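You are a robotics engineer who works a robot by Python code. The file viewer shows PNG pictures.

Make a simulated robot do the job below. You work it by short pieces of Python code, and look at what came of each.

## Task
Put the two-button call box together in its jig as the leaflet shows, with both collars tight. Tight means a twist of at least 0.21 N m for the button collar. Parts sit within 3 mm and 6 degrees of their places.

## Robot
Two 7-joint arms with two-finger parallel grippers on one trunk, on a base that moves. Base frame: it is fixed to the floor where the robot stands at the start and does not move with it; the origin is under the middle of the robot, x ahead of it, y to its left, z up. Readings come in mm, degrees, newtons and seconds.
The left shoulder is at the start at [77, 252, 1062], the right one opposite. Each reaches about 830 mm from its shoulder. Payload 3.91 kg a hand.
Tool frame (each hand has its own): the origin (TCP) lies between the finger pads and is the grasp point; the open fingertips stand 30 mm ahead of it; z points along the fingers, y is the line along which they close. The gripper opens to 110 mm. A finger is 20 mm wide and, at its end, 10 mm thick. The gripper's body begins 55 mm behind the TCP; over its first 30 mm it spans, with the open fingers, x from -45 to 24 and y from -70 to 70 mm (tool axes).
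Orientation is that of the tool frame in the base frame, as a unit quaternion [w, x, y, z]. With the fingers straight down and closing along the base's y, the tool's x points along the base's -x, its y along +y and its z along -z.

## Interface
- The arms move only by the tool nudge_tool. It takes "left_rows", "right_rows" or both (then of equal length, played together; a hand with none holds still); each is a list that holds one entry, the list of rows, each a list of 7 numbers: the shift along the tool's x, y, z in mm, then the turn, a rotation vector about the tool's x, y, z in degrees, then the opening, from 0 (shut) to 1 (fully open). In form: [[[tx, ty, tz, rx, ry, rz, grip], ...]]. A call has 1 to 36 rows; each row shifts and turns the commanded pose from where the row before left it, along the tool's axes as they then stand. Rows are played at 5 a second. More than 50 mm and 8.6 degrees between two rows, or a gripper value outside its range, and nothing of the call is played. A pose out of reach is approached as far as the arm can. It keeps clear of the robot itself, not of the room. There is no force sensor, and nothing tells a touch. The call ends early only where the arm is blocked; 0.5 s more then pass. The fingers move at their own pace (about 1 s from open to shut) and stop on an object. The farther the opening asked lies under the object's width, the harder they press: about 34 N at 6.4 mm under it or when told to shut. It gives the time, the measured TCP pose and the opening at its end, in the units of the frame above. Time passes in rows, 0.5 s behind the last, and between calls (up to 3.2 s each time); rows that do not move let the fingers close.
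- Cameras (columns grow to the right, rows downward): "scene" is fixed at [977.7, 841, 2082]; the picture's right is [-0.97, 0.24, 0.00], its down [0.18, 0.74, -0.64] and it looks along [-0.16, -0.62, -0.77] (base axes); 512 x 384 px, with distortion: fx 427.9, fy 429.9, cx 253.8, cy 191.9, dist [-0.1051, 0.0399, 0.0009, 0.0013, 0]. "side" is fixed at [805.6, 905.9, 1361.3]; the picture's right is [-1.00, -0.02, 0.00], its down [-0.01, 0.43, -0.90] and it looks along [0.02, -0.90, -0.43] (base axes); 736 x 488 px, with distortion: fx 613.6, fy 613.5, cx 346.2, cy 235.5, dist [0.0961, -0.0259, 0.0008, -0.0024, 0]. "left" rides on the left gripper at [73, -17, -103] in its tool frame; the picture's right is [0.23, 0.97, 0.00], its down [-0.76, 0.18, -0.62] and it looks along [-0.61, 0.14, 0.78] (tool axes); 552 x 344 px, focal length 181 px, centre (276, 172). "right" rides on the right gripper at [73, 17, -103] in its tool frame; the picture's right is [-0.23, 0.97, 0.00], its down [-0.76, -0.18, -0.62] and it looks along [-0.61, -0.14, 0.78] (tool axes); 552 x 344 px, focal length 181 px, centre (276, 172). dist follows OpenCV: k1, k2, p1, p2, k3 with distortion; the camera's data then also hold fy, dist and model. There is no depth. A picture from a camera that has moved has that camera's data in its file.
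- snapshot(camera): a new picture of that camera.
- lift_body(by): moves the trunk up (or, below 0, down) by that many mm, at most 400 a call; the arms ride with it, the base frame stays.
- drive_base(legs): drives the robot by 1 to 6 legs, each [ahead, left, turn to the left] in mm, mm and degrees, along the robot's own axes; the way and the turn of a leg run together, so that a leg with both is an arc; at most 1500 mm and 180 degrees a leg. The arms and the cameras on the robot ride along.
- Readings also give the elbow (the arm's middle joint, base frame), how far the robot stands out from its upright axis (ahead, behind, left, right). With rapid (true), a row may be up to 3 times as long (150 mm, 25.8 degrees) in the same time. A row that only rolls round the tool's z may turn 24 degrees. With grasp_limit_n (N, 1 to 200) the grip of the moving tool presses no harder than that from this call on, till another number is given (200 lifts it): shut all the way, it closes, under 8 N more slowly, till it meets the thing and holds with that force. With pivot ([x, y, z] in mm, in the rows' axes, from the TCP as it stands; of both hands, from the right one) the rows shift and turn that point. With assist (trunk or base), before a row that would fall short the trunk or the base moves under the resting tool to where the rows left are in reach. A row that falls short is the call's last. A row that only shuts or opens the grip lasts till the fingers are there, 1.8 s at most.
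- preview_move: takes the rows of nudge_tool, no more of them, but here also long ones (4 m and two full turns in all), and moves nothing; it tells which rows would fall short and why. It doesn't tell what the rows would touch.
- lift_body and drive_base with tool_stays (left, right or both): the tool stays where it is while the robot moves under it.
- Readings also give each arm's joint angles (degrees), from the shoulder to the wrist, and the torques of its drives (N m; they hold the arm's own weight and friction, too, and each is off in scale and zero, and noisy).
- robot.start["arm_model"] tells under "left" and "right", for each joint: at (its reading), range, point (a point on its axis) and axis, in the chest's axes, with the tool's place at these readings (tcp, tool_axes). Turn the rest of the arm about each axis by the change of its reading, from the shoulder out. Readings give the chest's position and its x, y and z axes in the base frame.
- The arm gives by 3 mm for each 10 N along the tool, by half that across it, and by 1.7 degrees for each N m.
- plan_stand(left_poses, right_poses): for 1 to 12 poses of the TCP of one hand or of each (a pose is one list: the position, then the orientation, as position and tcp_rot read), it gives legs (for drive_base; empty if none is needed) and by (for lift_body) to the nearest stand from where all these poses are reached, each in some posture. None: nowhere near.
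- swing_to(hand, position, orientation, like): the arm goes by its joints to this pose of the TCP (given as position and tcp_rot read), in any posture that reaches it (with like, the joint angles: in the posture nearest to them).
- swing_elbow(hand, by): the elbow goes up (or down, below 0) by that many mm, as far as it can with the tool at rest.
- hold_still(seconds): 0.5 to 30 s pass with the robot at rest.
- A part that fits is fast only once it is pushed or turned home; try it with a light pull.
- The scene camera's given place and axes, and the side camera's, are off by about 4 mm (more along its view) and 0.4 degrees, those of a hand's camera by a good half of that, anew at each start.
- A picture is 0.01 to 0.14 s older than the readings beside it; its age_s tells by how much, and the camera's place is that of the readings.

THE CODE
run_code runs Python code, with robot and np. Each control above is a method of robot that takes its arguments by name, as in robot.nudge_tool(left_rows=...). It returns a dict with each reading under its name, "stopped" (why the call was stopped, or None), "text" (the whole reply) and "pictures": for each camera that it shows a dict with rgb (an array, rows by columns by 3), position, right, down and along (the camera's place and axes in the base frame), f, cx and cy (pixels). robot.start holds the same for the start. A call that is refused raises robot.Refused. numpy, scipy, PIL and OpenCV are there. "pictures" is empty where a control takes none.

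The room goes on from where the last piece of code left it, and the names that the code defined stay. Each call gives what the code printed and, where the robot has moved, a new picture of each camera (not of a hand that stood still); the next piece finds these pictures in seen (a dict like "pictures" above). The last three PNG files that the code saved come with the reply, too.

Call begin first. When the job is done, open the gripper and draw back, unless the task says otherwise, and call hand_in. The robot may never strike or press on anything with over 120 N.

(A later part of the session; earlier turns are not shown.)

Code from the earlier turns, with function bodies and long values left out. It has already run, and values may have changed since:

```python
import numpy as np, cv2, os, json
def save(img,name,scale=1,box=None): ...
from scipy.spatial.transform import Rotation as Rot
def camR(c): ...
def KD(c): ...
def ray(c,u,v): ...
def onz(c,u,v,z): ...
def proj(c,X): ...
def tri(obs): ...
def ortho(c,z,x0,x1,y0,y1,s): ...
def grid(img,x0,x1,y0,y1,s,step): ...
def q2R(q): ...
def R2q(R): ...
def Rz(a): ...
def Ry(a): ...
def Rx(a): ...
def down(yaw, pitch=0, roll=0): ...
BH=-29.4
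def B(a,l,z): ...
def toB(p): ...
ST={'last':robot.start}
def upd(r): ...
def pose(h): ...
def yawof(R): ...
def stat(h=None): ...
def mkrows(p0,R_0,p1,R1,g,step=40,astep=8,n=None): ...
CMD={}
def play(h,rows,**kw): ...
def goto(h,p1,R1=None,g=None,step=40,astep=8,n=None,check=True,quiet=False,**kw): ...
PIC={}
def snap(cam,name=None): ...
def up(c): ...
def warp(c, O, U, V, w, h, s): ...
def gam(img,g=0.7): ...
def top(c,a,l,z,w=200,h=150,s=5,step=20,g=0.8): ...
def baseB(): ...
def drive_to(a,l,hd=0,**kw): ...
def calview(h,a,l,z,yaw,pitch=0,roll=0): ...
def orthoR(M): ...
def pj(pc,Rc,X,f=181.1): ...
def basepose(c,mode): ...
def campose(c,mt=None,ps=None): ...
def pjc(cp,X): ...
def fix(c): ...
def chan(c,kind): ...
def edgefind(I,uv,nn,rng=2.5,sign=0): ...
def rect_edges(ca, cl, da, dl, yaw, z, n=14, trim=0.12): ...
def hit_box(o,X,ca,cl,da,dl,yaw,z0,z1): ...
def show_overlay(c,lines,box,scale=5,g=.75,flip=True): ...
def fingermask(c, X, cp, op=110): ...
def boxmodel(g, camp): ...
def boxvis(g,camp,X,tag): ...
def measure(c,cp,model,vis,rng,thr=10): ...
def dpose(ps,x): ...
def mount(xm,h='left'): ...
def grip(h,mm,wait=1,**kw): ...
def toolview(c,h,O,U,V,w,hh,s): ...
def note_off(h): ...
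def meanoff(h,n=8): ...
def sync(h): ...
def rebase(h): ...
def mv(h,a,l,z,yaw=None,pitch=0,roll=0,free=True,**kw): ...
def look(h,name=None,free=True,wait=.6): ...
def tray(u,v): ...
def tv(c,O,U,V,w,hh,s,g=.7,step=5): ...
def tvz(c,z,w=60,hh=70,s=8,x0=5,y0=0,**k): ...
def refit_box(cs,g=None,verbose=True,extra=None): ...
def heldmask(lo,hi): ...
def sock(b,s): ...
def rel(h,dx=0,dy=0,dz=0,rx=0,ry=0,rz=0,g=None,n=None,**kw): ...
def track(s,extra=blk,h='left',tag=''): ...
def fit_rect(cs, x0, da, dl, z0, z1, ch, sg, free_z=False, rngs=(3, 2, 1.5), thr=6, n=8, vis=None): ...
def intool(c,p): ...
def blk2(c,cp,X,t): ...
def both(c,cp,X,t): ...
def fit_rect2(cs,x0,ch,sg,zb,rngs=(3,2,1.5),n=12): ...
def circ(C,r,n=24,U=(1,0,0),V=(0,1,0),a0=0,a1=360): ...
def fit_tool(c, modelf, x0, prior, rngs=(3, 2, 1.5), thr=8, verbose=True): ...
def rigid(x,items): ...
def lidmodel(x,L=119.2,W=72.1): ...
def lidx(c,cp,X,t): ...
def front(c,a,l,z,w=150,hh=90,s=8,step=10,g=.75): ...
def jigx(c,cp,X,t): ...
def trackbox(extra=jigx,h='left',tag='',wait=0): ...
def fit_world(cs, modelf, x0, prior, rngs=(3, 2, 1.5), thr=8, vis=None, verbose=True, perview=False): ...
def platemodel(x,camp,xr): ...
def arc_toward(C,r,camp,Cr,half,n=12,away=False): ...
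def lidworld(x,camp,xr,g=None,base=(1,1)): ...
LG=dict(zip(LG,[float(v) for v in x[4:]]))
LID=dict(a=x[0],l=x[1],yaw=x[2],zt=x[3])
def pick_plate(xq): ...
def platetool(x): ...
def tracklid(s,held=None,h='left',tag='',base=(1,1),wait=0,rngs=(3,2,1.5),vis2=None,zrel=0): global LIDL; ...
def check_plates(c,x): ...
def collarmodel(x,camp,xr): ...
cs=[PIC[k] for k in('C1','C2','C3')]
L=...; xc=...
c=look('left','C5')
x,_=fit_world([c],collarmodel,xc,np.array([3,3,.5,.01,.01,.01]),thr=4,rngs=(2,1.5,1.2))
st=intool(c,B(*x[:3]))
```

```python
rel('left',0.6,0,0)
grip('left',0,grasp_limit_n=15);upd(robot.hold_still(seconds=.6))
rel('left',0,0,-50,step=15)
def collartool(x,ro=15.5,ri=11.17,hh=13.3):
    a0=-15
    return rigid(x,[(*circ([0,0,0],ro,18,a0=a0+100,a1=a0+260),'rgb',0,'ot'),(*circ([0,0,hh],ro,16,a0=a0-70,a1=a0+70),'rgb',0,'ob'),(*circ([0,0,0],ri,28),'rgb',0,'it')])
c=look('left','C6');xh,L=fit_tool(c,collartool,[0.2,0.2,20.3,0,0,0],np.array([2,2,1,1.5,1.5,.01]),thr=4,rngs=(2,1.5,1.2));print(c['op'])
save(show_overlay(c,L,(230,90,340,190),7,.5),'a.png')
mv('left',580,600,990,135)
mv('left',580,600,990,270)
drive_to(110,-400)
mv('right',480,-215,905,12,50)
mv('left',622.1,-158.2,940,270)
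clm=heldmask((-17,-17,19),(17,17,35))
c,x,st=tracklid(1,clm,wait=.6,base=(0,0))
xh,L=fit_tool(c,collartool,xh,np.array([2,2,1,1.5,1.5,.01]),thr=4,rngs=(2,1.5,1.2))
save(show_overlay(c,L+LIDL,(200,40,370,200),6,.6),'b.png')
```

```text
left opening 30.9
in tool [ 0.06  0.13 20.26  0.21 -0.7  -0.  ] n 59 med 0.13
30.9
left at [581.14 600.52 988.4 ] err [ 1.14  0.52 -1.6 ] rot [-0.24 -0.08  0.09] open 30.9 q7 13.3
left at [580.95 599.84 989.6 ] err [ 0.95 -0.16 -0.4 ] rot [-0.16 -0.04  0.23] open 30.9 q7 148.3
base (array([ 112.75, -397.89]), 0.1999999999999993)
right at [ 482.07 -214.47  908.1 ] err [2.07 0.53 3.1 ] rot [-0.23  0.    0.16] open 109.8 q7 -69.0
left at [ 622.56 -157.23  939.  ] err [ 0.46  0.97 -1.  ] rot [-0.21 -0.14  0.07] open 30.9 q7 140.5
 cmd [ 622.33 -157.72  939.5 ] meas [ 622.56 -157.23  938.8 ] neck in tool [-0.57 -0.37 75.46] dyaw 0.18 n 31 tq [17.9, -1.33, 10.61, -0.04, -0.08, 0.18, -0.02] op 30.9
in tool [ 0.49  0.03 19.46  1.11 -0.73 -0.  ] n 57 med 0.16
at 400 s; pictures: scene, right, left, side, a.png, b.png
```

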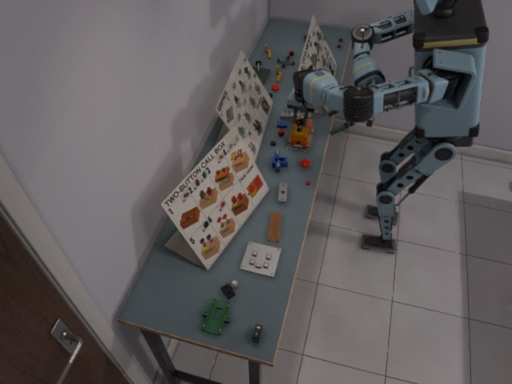

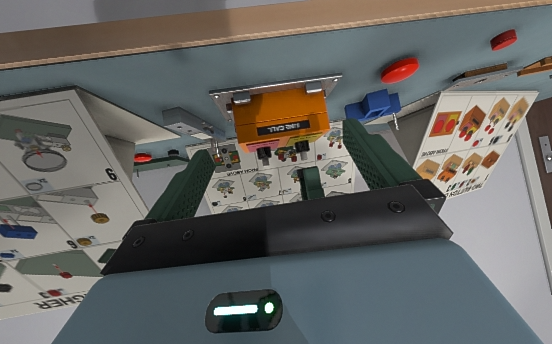

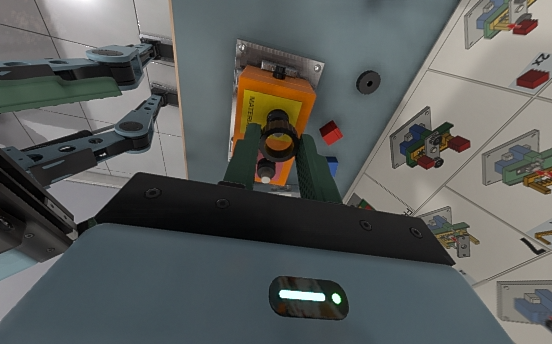

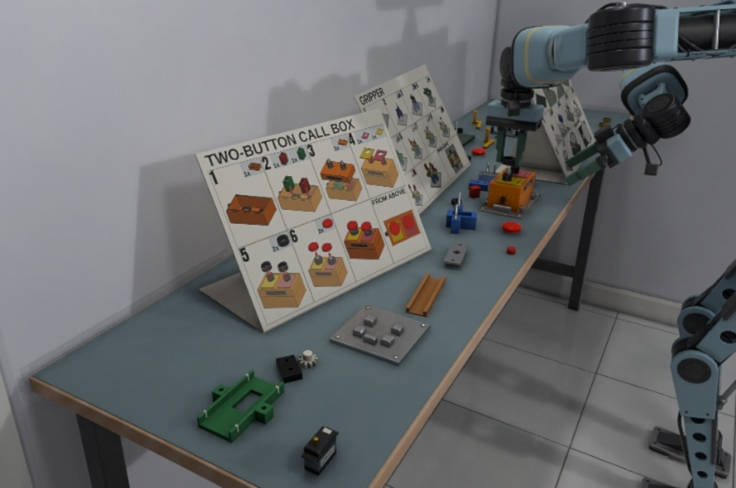

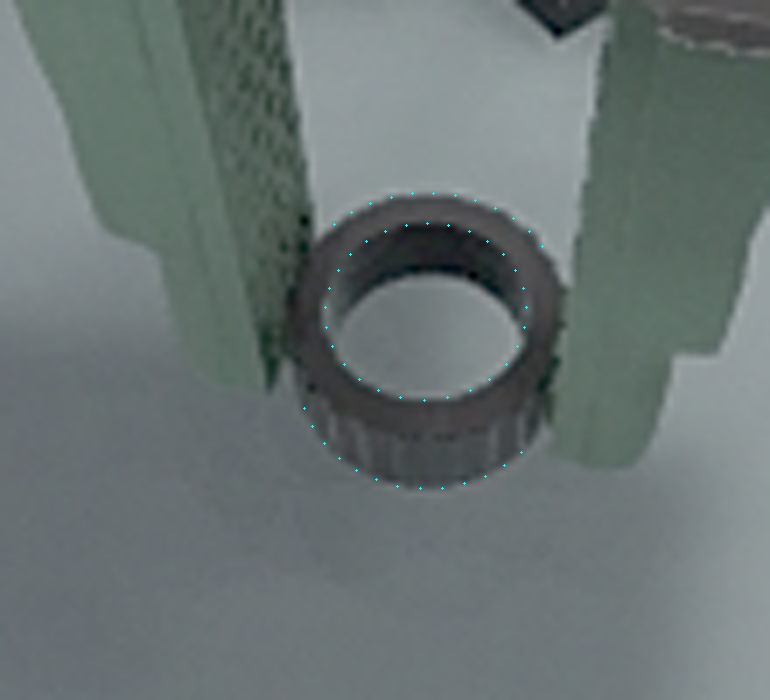

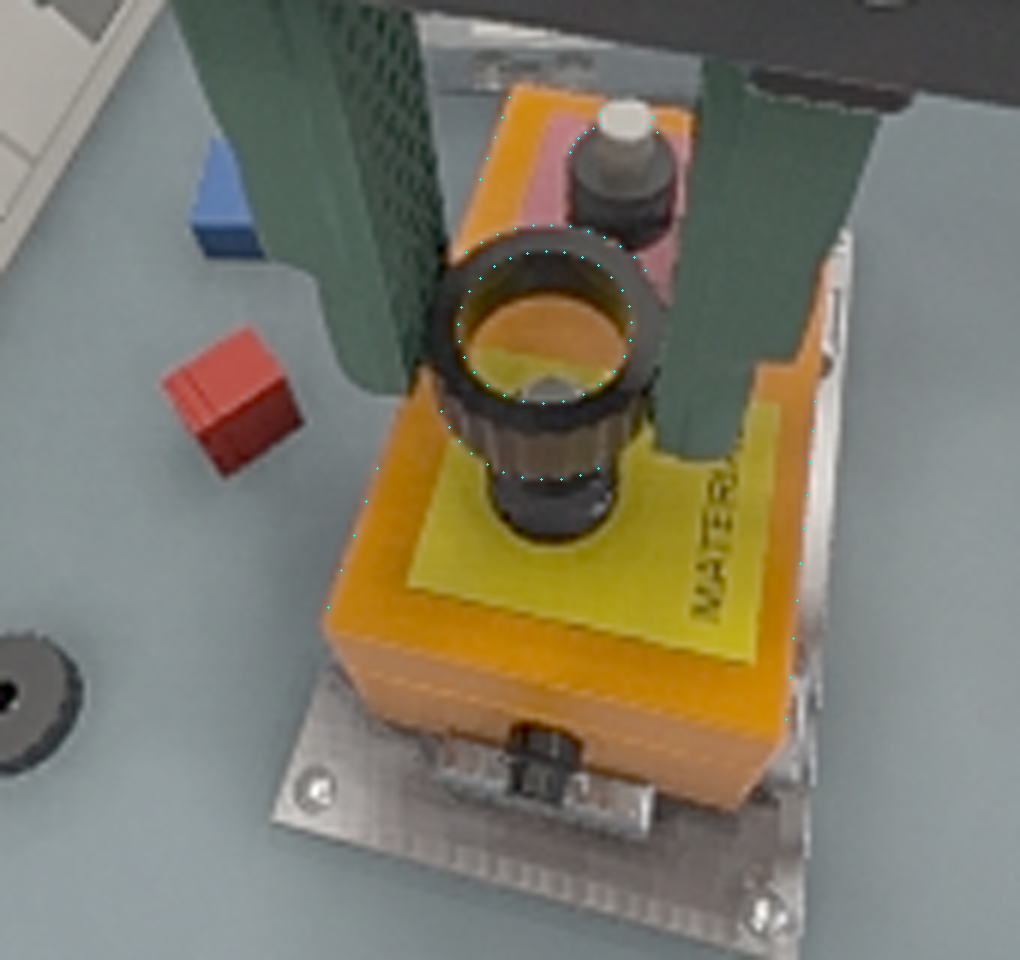

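```python
PL={1:(0.0,-0.1,0.7),-1:(0.4,-0.5,0.4)}
def boxall(x,camp,xr,necks=(1,1)):
    g=LG;a,l,yaw,z=x[:4]
    it=[(X,n,'or',-1,'lid') if (camp-Xr[0])@nr<-2 else (X,n,'rgb',0,'lidn') for (X,n),(Xr,nr) in zip(rect_edges(a,l,g['da'],g['dl'],yaw,z,24,.06),rect_edges(xr[0],xr[1],72,119.2,xr[2],xr[3],24,.06))]
    for k,s in enumerate((1,-1)):
        C=B(a,l,z)+Rz(BH+yaw)@[g['sa'],s*g['sp']/2,0];Cr=B(xr[0]+6,xr[1]+s*29,0)
        py=yaw+x[4+k];Cp=toB(C+B(PL[s][0],PL[s][1],0)+Rz(BH+py)@[-8.45,0,0])
        it+=[(X,n,'rgb',0,'pl') for X,n in rect_edges(Cp[0],Cp[1],55.05,44.03,py,z+1.5,14,.08)]
        if necks[k]:
            it.append((*arc_toward(C+[0,0,g['nh']],g['nr'],camp,Cr,80,16,True),'R',1,'nt'))
            it.append((*arc_toward(C+[0,0,g['nh']],g['sr'],camp,Cr,70,8),'lum',-1,'sb'))
    return it
def hit_cyl(o,X,C,r,z0,z1):
    hit=np.zeros(len(X),bool)
    for z in np.linspace(z0,z1,6):
        t=(z-X[:,2])/(o[2]-X[:,2]);Y=X+(o-X)*t[:,None];hit|=(t>0)&(np.linalg.norm(Y[:,:2]-C[:2],axis=1)<r)
    return hit
OCC={1:[(12,0,19),(6.5,19,32)],-1:[(12,0,19),(6.5,19,32)]}
def trk(s,held=None,h='left',tag='',necks=(1,1),wait=0,rngs=(2.5,1.8,1.2),quiet=False,c=None):
    global LIDL
    c=c or look(h,'last',wait=wait)
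    def vis(c,cp,X,t):
        v=np.ones(len(X),bool)
        if held is not None: v&=held(c,cp,X,t)
        if t in('lid','lidn','pl'):
            for ss in(1,-1):
                for r,z0,z1 in OCC[ss]: v&=~hit_cyl(cp[0],X,B(LID['a']+6,LID['l']+29*ss,0),r,LID['zt']+z0+1.7,LID['zt']+z1)
        return v
    x,L=fit_world([c],lambda x,cp,xr:boxall(x,cp,xr,necks),[LID['a'],LID['l'],LID['yaw'],LID['zt'],PL[1][2],PL[-1][2]],np.array([4,4,2,2,4,4]),vis=vis,verbose=False,rngs=rngs,thr=6);LIDL=L[0]
    N=B(x[0],x[1],x[3])+Rz(BH+x[2])@[LG['sa'],s*LG['sp']/2,0];st=intool(c,N)
    if not quiet: print(tag,'cz %.1f mz %.1f yaw %.0f'%(CMD[h][0][2],c['tcp'][0][2],(yawof(CMD[h][1])-BH)%360),'neck',st,'box yaw %.1f plates %.1f %.1f'%(x[2],x[4],x[5]),'n',sum(len(k) for k in L[0]),'tq',[ST['last'][h+'_joint torques'][i] for i in(0,2,5,6)],'op',c['op'])
    return c,x,st
c,x,st=trk(1,clm)
rel('left',st[0]-0.15,st[1]-0.1,st[2]-53.5,step=8)
c,x,st=trk(1,clm,wait=.6)
save(np.hstack([show_overlay(c,LIDL,(215,50,355,200),5,.6),cv2.resize(tvz(c,st[2]-17.9,w=60,hh=60,s=10,x0=2,g=.5),(750,750))]),'a.png')
cr=look('right');save(front(cr,622,-170,880,w=100,s=10,hh=60,g=.6),'b.png')
```

```text
cz 939.5 mz 938.8 yaw 270 neck [-0.55 -0.26 75.13] box yaw 0.2 plates 1.7 0.9 n 96 tq [17.9, 10.61, 0.18, -0.02] op 30.9
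 cz 917.9 mz 917.7 yaw 270 neck [-0.45 -0.45 54.3 ] box yaw 0.2 plates 1.1 -0.1 n 79 tq [17.85, 11.05, 0.14, 0.1] op 30.9
at 402 s; pictures: scene, left, side, a.png, b.png
```

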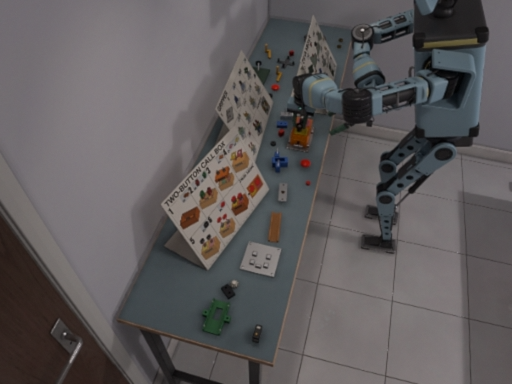

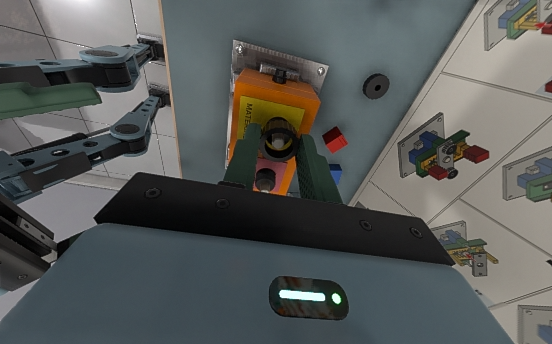

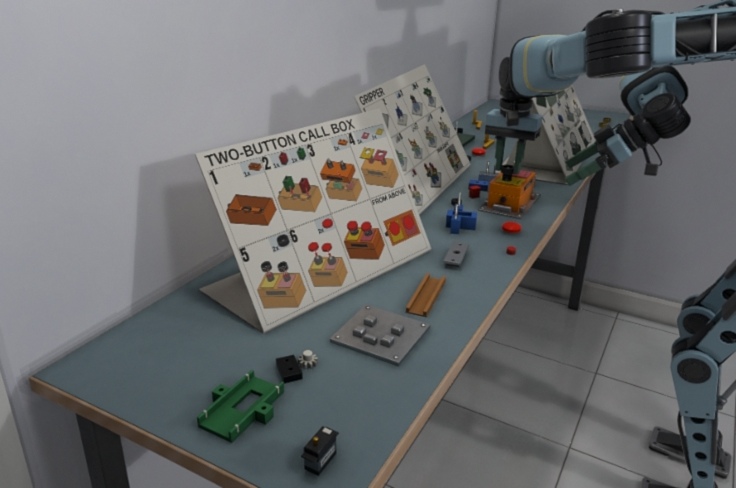

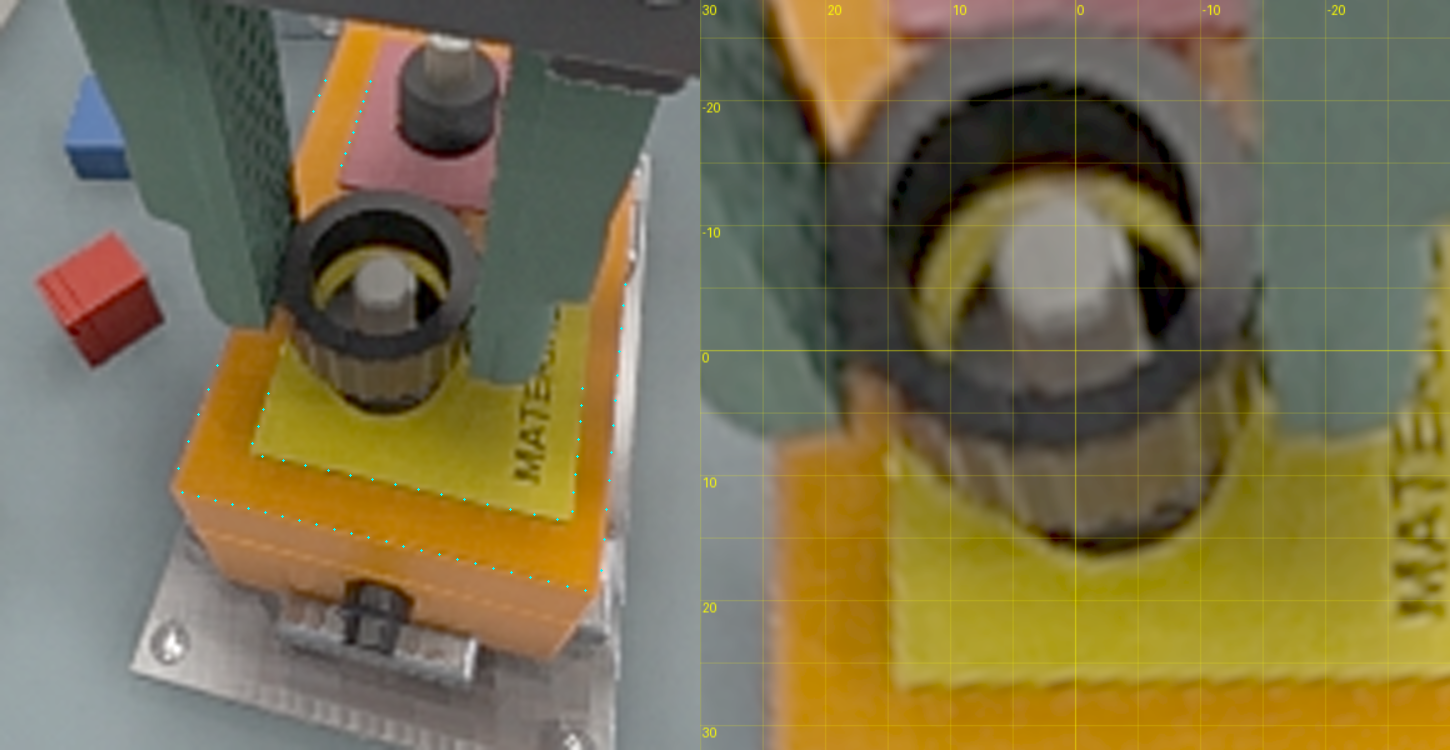

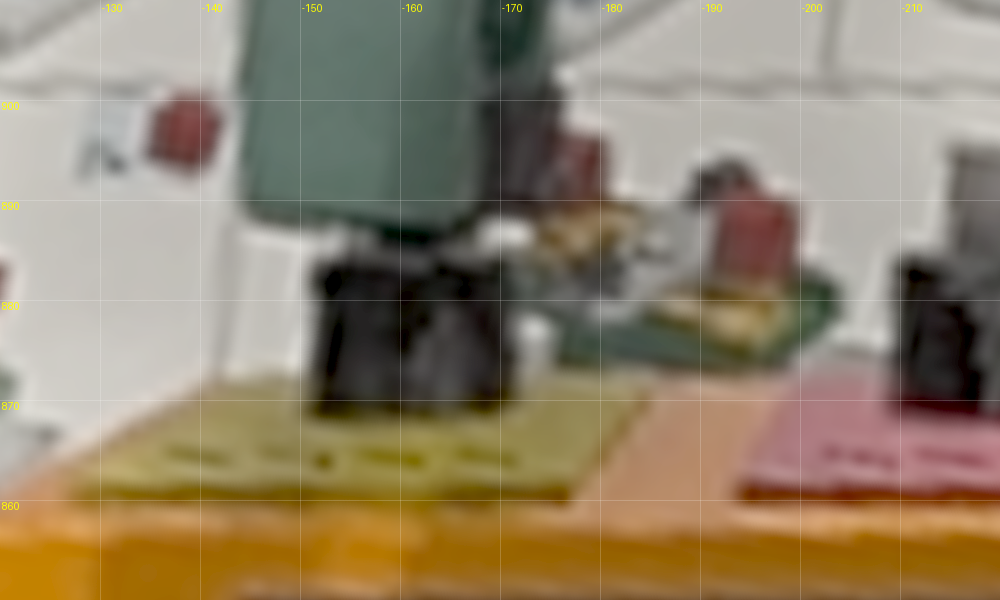

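```python
rel('left',-0.55,-0.5,1.5);c,x,st=trk(1,clm)
def lower_until(s,held,step=1.5,nmax=14,lagmax=1.8,h='left',**k):
    c,x,st=trk(s,held,h=h,quiet=True,**k);z0=st[2];d=0
    for i in range(nmax):
        rel(h,0,0,step);d+=step;c,x,st=trk(s,held,h=h,**k)
        lag=d-(z0-st[2])
        if lag>lagmax: print('contact, lag %.1f'%lag);break
    return c,x,st,lag
c,x,st,lag=lower_until(1,clm)
xh,L=fit_tool(c,collartool,xh,np.array([2,2,1,1.5,1.5,.01]),thr=4,rngs=(2,1.5,1.2))
save(show_overlay(c,[],(215,50,355,200),6,.6),'a.png')
cr=look('right');save(front(cr,622,-170,880,w=100,s=10,hh=60,g=.6),'b.png')
```

```text
cz 916.4 mz 916.1 yaw 270 neck [ 0.1   0.54 52.16] box yaw 0.3 plates 1.1 0.1 n 76 tq [18.16, 10.02, -0.01, 0.08] op 30.9
 cz 914.9 mz 915.1 yaw 270 neck [-0.03  0.62 51.07] box yaw 0.1 plates 1.1 -0.5 n 74 tq [17.95, 10.87, 0.03, 0.13] op 30.9
 cz 913.4 mz 912.6 yaw 270 neck [-0.15  0.49 49.03] box yaw 0.2 plates 1.0 0.2 n 74 tq [17.5, 10.24, 0.04, 0.12] op 30.9
 cz 911.9 mz 912.9 yaw 270 neck [-0.08  0.27 47.42] box yaw 0.1 plates 0.9 -0.3 n 82 tq [17.35, 10.59, 0.04, 0.05] op 30.9
 cz 910.4 mz 909.9 yaw 270 neck [-0.1   0.26 45.8 ] box yaw 0.1 plates 0.9 -0.5 n 82 tq [17.94, 10.72, 0.0, 0.01] op 30.9
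 cz 908.9 mz 908.8 yaw 270 neck [ 0.6   0.14 44.01] box yaw 0.1 plates 1.1 -0.0 n 81 tq [18.22, 10.7, 0.0, 0.01] op 30.9
 cz 907.4 mz 907.7 yaw 270 neck [ 0.35  0.15 43.05] box yaw 0.1 plates 1.0 0.0 n 81 tq [17.06, 10.52, -0.05, 0.03] op 30.9
 cz 905.9 mz 906.7 yaw 270 neck [ 0.41  0.18 41.08] box yaw 0.1 plates 1.0 -0.3 n 79 tq [17.57, 10.65, -0.02, 0.12] op 30.9
 cz 904.4 mz 905.1 yaw 270 neck [ 0.54  0.03 38.93] box yaw -0.0 plates 1.2 0.3 n 79 tq [17.72, 11.21, 0.16, 0.07] op 30.9
 cz 902.9 mz 905.0 yaw 270 neck [ 0.62  0.06 38.82] box yaw -0.0 plates 1.2 0.5 n 79 tq [16.6, 10.67, -0.06, 0.04] op 30.9
 cz 901.4 mz 905.0 yaw 270 neck [ 0.65  0.07 38.78] box yaw -0.1 plates 1.3 0.4 n 79 tq [15.32, 9.03, -0.23, 0.04] op 30.9
 cz 899.9 mz 904.9 yaw 270 neck [ 0.62 -0.01 38.76] box yaw -0.2 plates 1.3 0.3 n 79 tq [13.31, 7.45, -0.42, 0.07] op 30.9
contact, lag 3.1
in tool [-0.02  0.17 20.33  0.73 -0.34 -0.  ] n 57 med 0.09
at 409 s; pictures: scene, left, side, a.png, b.png
```

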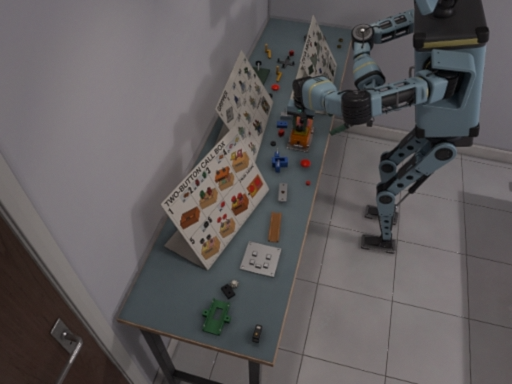

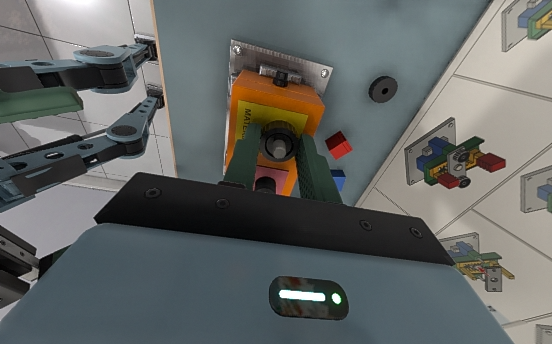

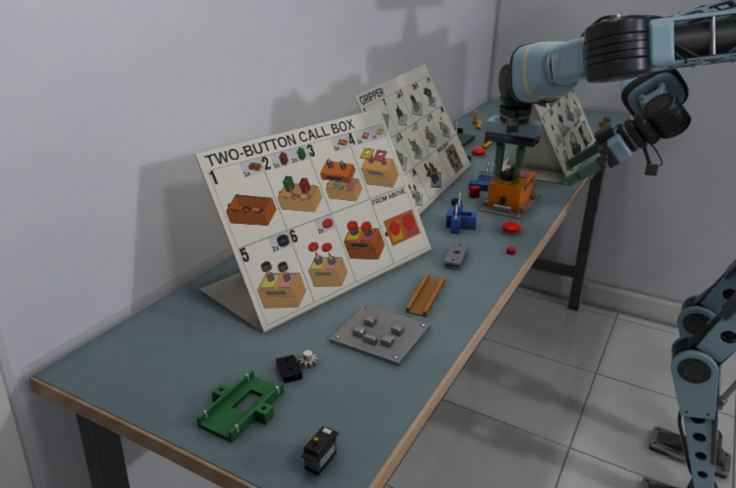

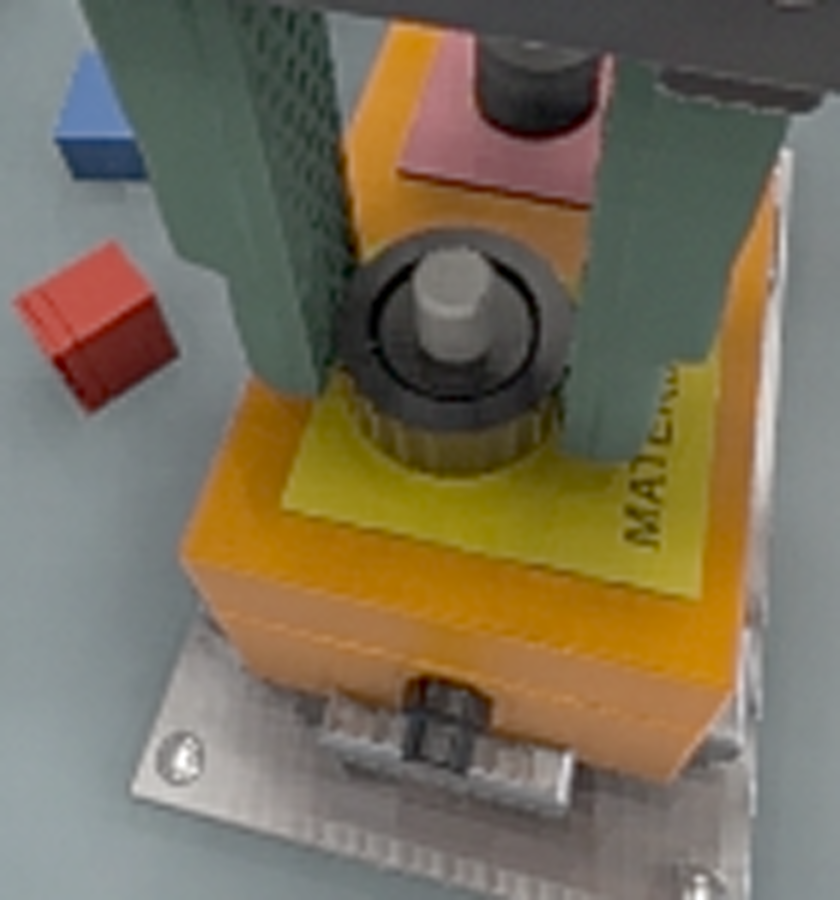

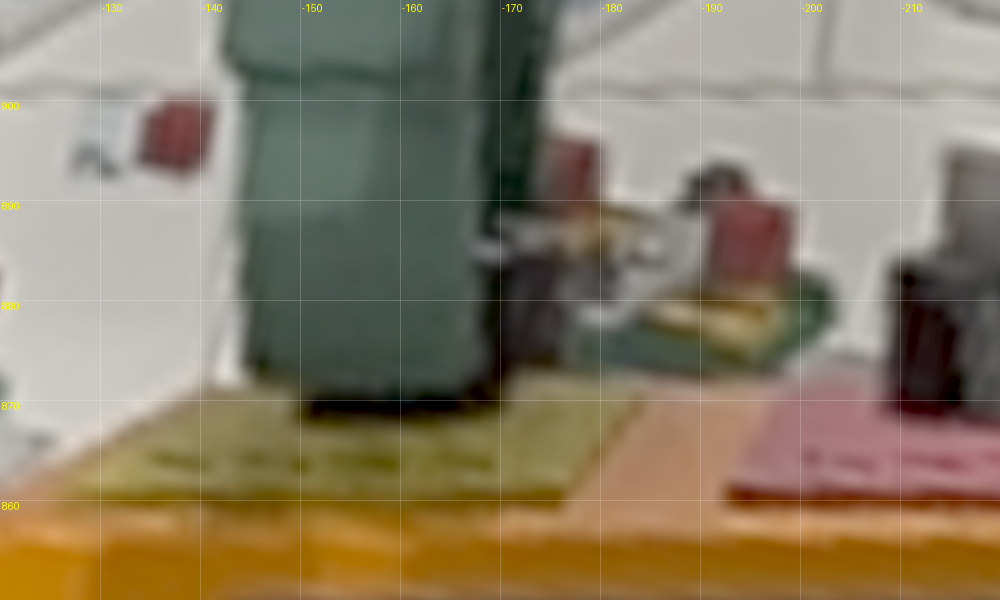

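```python
rel('left',0.3,0,-3.0);c,x,st=trk(1,clm)
ZREF={'left':904.9-38.8}   # commanded z minus (lid top in tool) at no load
def turn(s,deg,step=30,press=2.0,h='left',held=clm,stop_tq=0.2,t0=0.06,astep=8,**k):
    out=[]
    c,x,st=trk(s,held,h=h,quiet=True,**k)
    for i in range(int(round(abs(deg)/step))):
        dz=float(np.clip(CMD[h][0][2]-(ZREF[h]+st[2]-press),-1,1)) if press is not None else 0
        rel(h,0,0,dz,rz=np.sign(deg)*step,astep=astep)
        c,x,st=trk(s,held,h=h,**k);tq=ST['last'][h+'_joint torques'][6];out.append((st[2],tq))
        if abs(tq-t0)>stop_tq: print('torque');break
    return c,x,st
c,x,st=turn(1,120)
save(show_overlay(c,LIDL,(190,30,390,200),5,.6),'a.png')
```

```text
cz 902.9 mz 905.0 yaw 270 neck [ 0.63 -0.04 38.78] box yaw -0.1 plates 1.3 0.4 n 79 tq [16.94, 9.23, 0.05, 0.14] op 30.9
 cz 902.8 mz 904.8 yaw 240 neck [ 0.54 -0.16 39.55] box yaw 0.4 plates 1.7 1.7 n 65 tq [16.42, 9.07, 0.58, 0.0] op 30.9
 cz 903.6 mz 904.8 yaw 210 neck [ 0.4  -0.09 39.05] box yaw -0.2 plates 1.4 -1.8 n 99 tq [17.11, 9.87, 0.46, 0.04] op 30.9
 cz 903.2 mz 904.6 yaw 180 neck [ 0.25 -0.25 39.12] box yaw -0.2 plates 0.1 -1.6 n 135 tq [17.8, 11.06, 0.02, -0.01] op 30.8
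 cz 903.2 mz 903.8 yaw 150 neck [-0.19  0.01 38.97] box yaw -0.2 plates 0.3 0.5 n 155 tq [17.43, 10.48, 0.19, 0.05] op 30.8
at 413 s; pictures: scene, left, side, a.png
```

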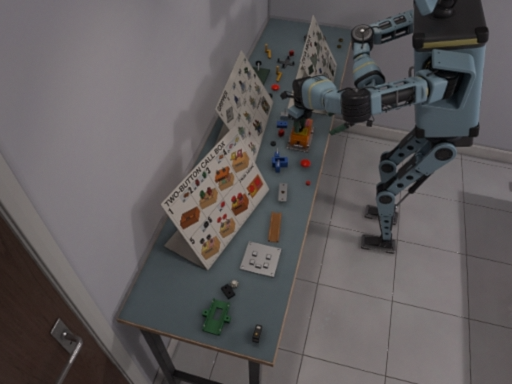

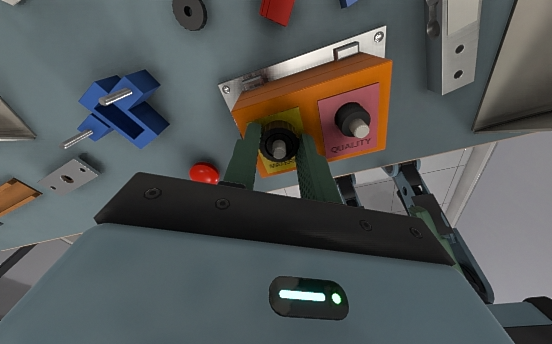

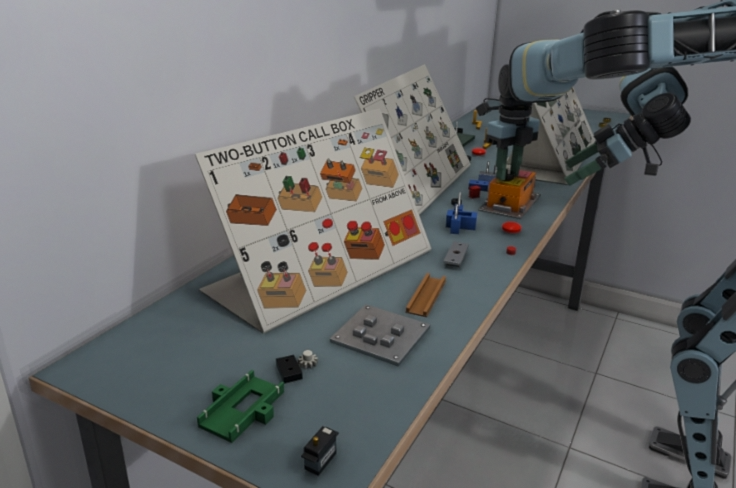

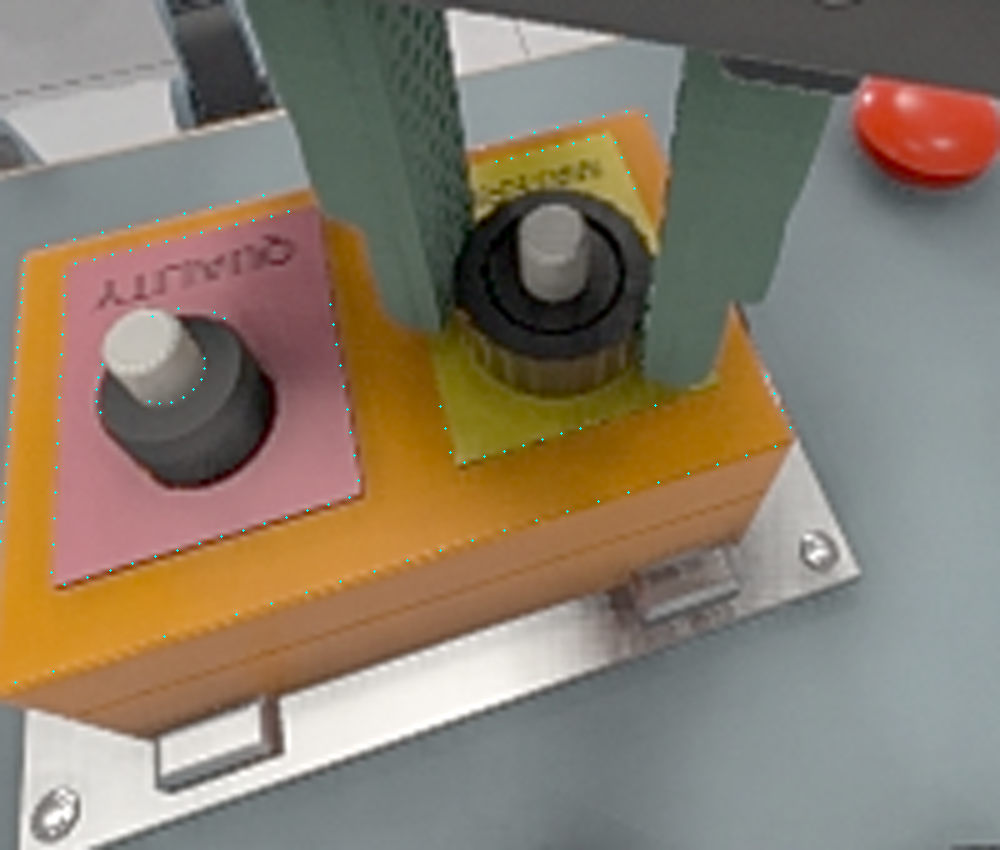

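```python
c,x,st=turn(1,180,press=2.5)
save(show_overlay(c,LIDL,(190,30,390,200),5,.6),'a.png')
cr=look('right');save(front(cr,622,-170,880,w=100,s=10,hh=60,g=.6),'b.png')
xh,L=fit_tool(c,collartool,xh,np.array([2,2,1,1.5,1.5,.01]),thr=4,rngs=(2,1.5,1.2))
```

```text
cz 902.6 mz 903.6 yaw 120 neck [-0.05  0.44 39.32] box yaw -0.0 plates -0.4 -1.4 n 150 tq [16.37, 9.13, -0.04, 0.03] op 30.8
 cz 902.9 mz 903.6 yaw 90 neck [-0.54  0.   38.89] box yaw -0.5 plates 0.2 -0.0 n 131 tq [17.74, 10.02, 0.37, 0.07] op 30.8
 cz 902.5 mz 903.4 yaw 60 neck [-0.5   0.55 39.1 ] box yaw -0.2 plates 0.2 0.1 n 133 tq [17.02, 10.76, 0.27, 0.09] op 30.8
 cz 902.7 mz 903.3 yaw 30 neck [ 0.31  0.23 38.74] box yaw 0.0 plates -1.0 -1.3 n 148 tq [18.73, 10.72, -0.14, 0.14] op 30.8
 cz 902.3 mz 902.1 yaw 0 neck [ 0.15  0.08 38.47] box yaw -0.1 plates -0.3 -0.5 n 152 tq [18.24, 9.51, 0.42, 0.01] op 30.8
 cz 902.1 mz 902.0 yaw 330 neck [ 0.28  0.15 38.  ] box yaw -0.0 plates 0.3 0.2 n 128 tq [17.82, 10.35, 0.27, 0.14] op 30.8
in tool [-0.22  0.18 20.68  0.17 -0.22 -0.  ] n 56 med 0.14
at 421 s; pictures: scene, left, side, a.png, b.png
```

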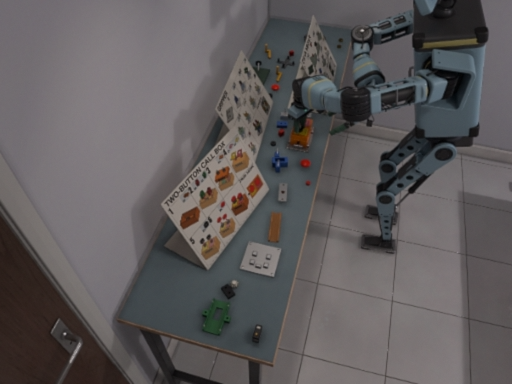

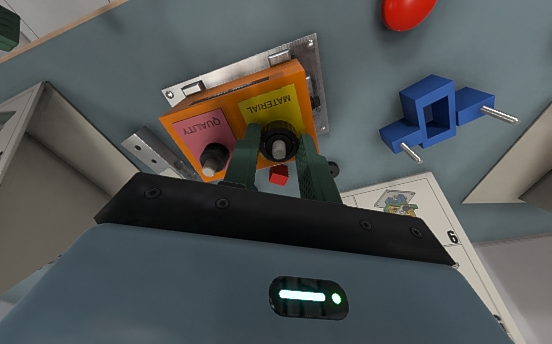

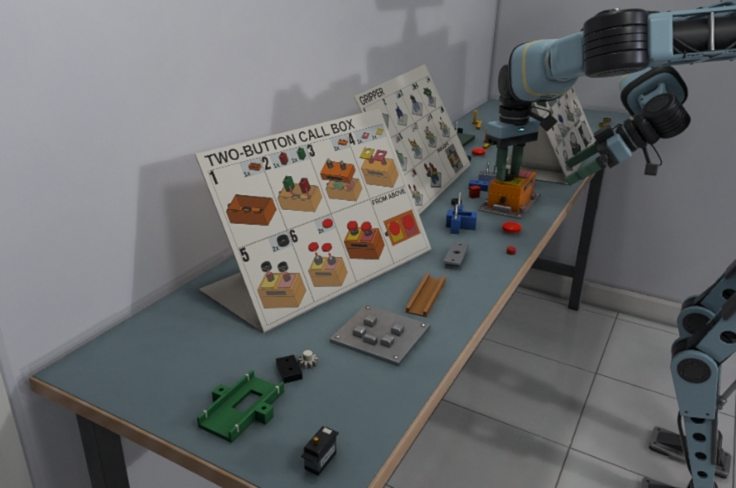

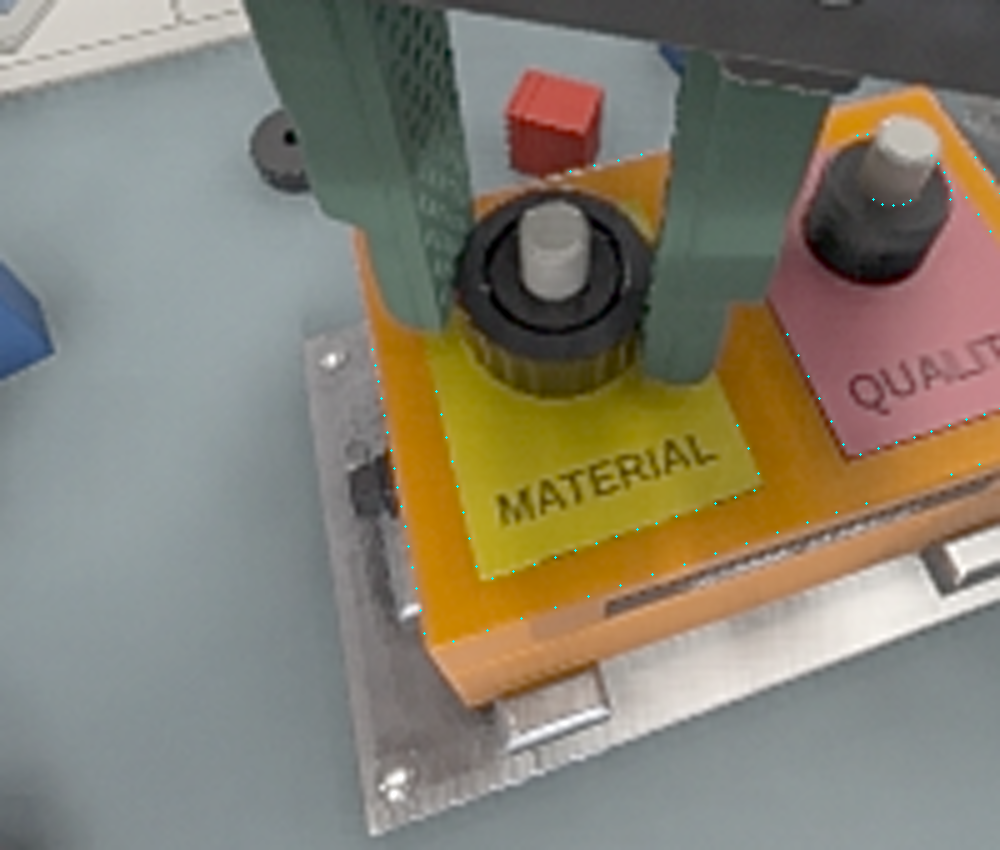

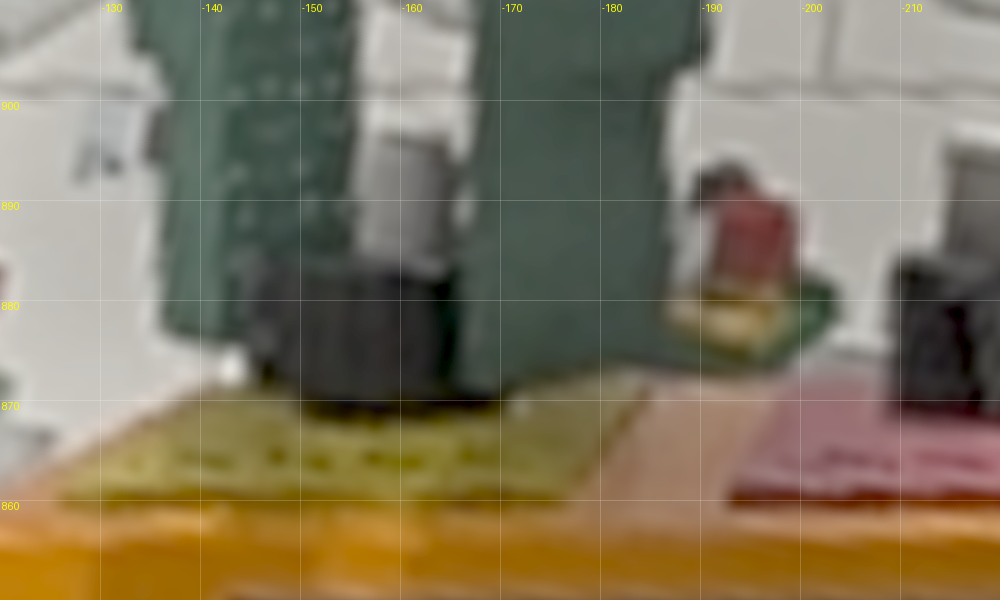

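```python
def collar_h(c,st,xh0):
    xh,L=fit_tool(c,collartool,xh0,np.array([1,1,1,.3,.3,.01]),thr=4,rngs=(2,1.5,1.2),verbose=False)
    print('   collar in tool',xh[:3],'top above lid %.2f'%(st[2]-xh[2]));return xh
def rewind(s,deg=300,F=15,h='left',**k):
    rel(h,0,0,-1.0)
    grip(h,40)
    rel(h,0,0,0,rz=-deg/2,astep=20);rel(h,0,0,0,rz=-deg/2,astep=20)
    c,x,st=trk(s,clm,h=h,wait=.5,tag='open',**k);xh=collar_h(c,st,[st[0],st[1],20.3,0,0,0])
    rel(h,st[0]-.2,st[1]-.1,0)
    grip(h,0,grasp_limit_n=F);upd(robot.hold_still(seconds=.5))
    c,x,st=trk(s,clm,h=h,tag='shut',**k);xh=collar_h(c,st,xh);return c,x,st
c,x,st=rewind(1)
c,x,st=turn(1,300,press=2.0)
collar_h(c,st,xh)
save(show_overlay(c,[],(190,30,390,200),5,.6),'a.png')
cr=look('right');save(front(cr,622,-170,880,w=100,s=10,hh=60,g=.6),'b.png')
```

```text
left opening 39.6
open cz 903.1 mz 903.3 yaw 270 neck [ 0.22  0.19 38.68] box yaw -0.0 plates 1.6 0.5 n 74 tq [18.3, 10.58, 0.14, 0.02] op 39.6
   collar in tool [-0.52  0.25 21.16] top above lid 17.52
left opening 30.8
shut cz 903.1 mz 903.3 yaw 270 neck [-0.14  0.01 38.99] box yaw 0.0 plates 1.1 0.1 n 77 tq [18.03, 10.62, 0.04, 0.13] op 30.7
   collar in tool [-0.78  0.11 21.46] top above lid 17.53
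 cz 903.1 mz 903.2 yaw 240 neck [ 0.11 -0.19 39.09] box yaw 0.4 plates 1.5 0.7 n 66 tq [17.06, 10.15, 0.1, 0.03] op 30.7
 cz 903.2 mz 903.1 yaw 210 neck [-0.11 -0.1  38.6 ] box yaw -0.1 plates 1.2 -0.1 n 98 tq [18.04, 10.5, -0.02, 0.15] op 30.7
 cz 902.7 mz 903.0 yaw 180 neck [-0.53 -0.28 38.68] box yaw -0.1 plates 0.1 -1.2 n 136 tq [17.24, 11.32, 0.21, 0.03] op 30.7
 cz 902.8 mz 902.2 yaw 150 neck [-0.76 -0.3  37.96] box yaw -0.1 plates 1.2 -0.3 n 151 tq [16.61, 9.32, 0.59, 0.05] op 30.7
 cz 902.1 mz 902.0 yaw 120 neck [-0.61  0.27 39.13] box yaw -0.1 plates -0.9 -2.0 n 138 tq [15.94, 8.99, 0.47, 0.06] op 30.7
 cz 903.1 mz 902.2 yaw 90 neck [-0.52  0.17 36.7 ] box yaw -0.0 plates 0.6 -0.8 n 141 tq [17.1, 9.56, 0.47, 0.05] op 30.7
 cz 902.1 mz 901.8 yaw 60 neck [-1.36  0.69 38.91] box yaw -0.1 plates 0.7 0.1 n 132 tq [17.28, 9.15, 0.4, 0.04] op 30.7
 cz 903.0 mz 901.8 yaw 30 neck [-0.28  0.12 38.5 ] box yaw 0.1 plates -1.1 -2.0 n 138 tq [17.27, 9.06, 0.74, 0.03] op 30.7
 cz 902.6 mz 902.5 yaw 0 neck [-0.35  0.12 38.16] box yaw 0.0 plates -0.2 -0.9 n 155 tq [17.77, 9.85, 0.29, 0.07] op 30.7
 cz 902.3 mz 902.3 yaw 330 neck [-0.34  0.22 37.78] box yaw 0.1 plates 0.4 -0.3 n 124 tq [18.05, 10.71, 0.21, 0.06] op 30.7
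   collar in tool [-0.99  0.28 21.6 ] top above lid 16.18
at 440 s; pictures: scene, side, a.png, b.png
```

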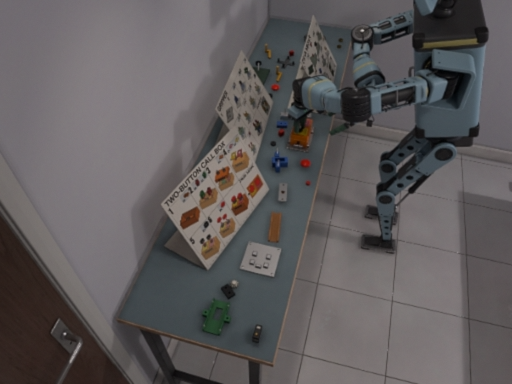

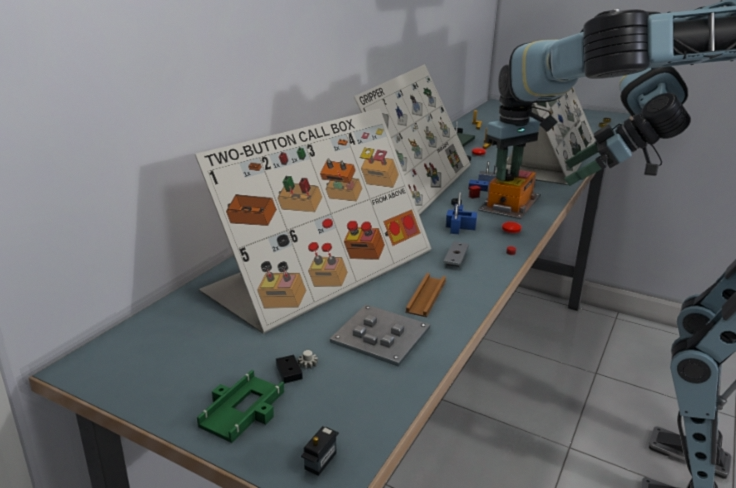

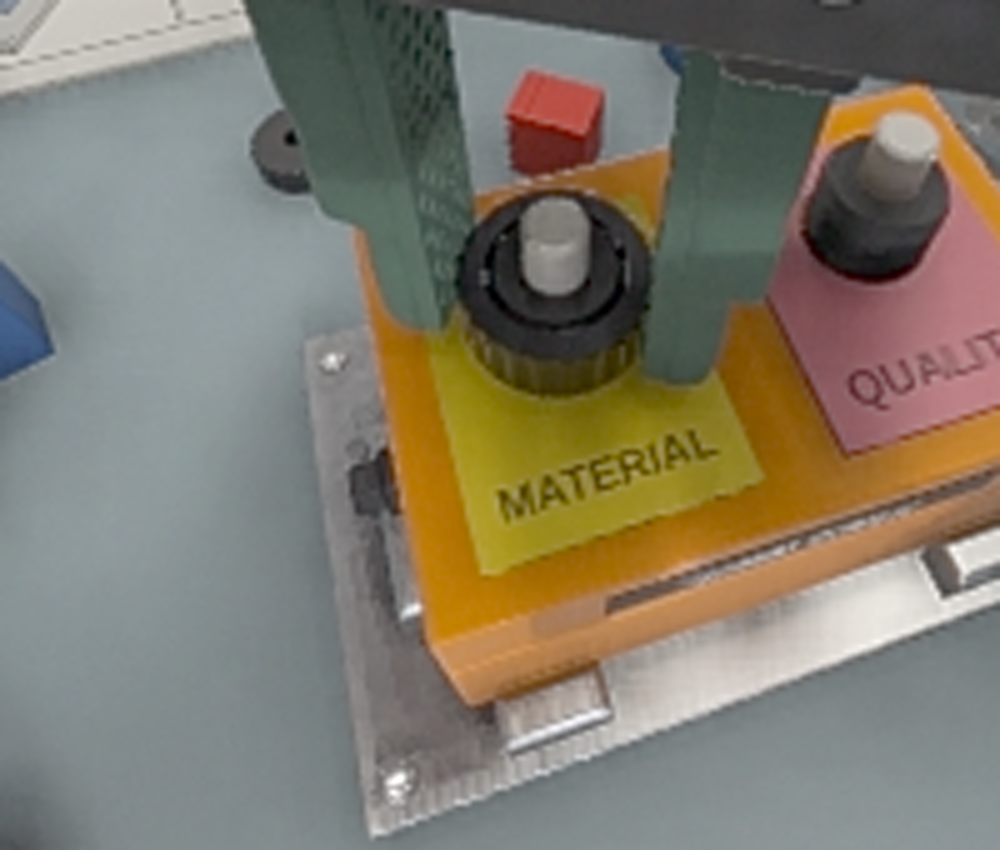

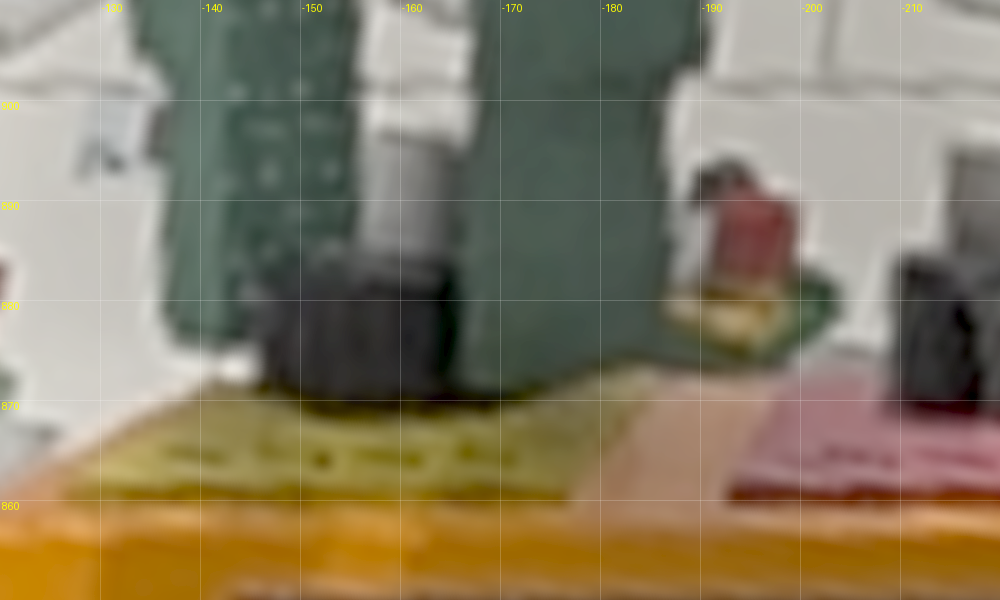

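```python
AM=robot.start['arm_model']
def fk(h,q,chest=None):
    m=AM[h];r=ST['last']
    cp,ca=chest or (np.array(r['chest position']),np.array(r['chest axes']).T)
    R=np.eye(3);t=np.zeros(3);P_=[];A_=[]
    for j in range(7):
        p=np.array(m['point'][j]);ax=np.array(m['axis'][j]);ax=ax/np.linalg.norm(ax)
        P_.append(R@p+t);A_.append(R@ax)
        Rj=Rot.from_rotvec(ax*np.radians(q[j]-m['at'][j])).as_matrix()
        t=R@(p-Rj@p)+t;R=R@Rj
    tcp=R@np.array(m['tcp'])+t;Rt=R@np.array(m['tool_axes']).T
    return cp+np.array(P_)@ca.T,np.array(A_)@ca.T,cp+ca@tcp,ca@Rt
Pj,Aj,tc,Rt=fk('left',ST['last']['left_joint angles']);print(tc,pose('left')[0],toB(Pj[3]),toB(np.array(ST['last']['left_elbow'])))
lever=np.array([Aj[j]@np.cross(tc-Pj[j],[0,0,-1.]) for j in range(7)])/1000
print('torque per N pushed down',lever.round(3),'per Nm about tool z',(Aj@Rt[:,2]).round(2))
def tq_avg(h,n=6):
    T=[]
    for i in range(n): T.append(upd(robot.hold_still(seconds=.5))[h+'_joint torques'])
    T=np.array(T);return T.mean(0),T.std(0)
print(tq_avg('left',8))
rel('left',0,0,3);t1=tq_avg('left',8);print(t1)
rel('left',0,0,3);t2=tq_avg('left',8);print(t2);print('N per mm',(t2[0]-t1[0])/3/lever)
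rel('left',0,0,-6)
```

```text
[ 464.66 -442.91  902.68] [ 464.7 -442.6  902.3] [ 417.58   44.85 1203.28] [ 420.33   42.98 1203.9 ]
torque per N pushed down [-0.48  0.   -0.32  0.    0.   -0.   -0.  ] per Nm about tool z [-0.   -1.   -0.02  0.93 -0.36 -0.   -1.  ]
(array([18.03, -0.6 , 10.66, -0.43, -0.03,  0.01,  0.09]), array([0.21, 0.39, 0.33, 0.31, 0.04, 0.02, 0.05]))
(array([15.51, -0.75,  8.49, -0.46, -0.14, -0.24,  0.09]), array([0.25, 0.18, 0.29, 0.3 , 0.05, 0.04, 0.02]))
(array([13.68, -0.29,  6.61, -0.79, -0.33, -0.15,  0.07]), array([0.24, 0.28, 0.16, 0.39, 0.06, 0.06, 0.05]))
N per mm [     1.28    415.19      2.      -30.13   -379.29   -169.7  202498.37]
at 455 s; pictures: scene, side
```

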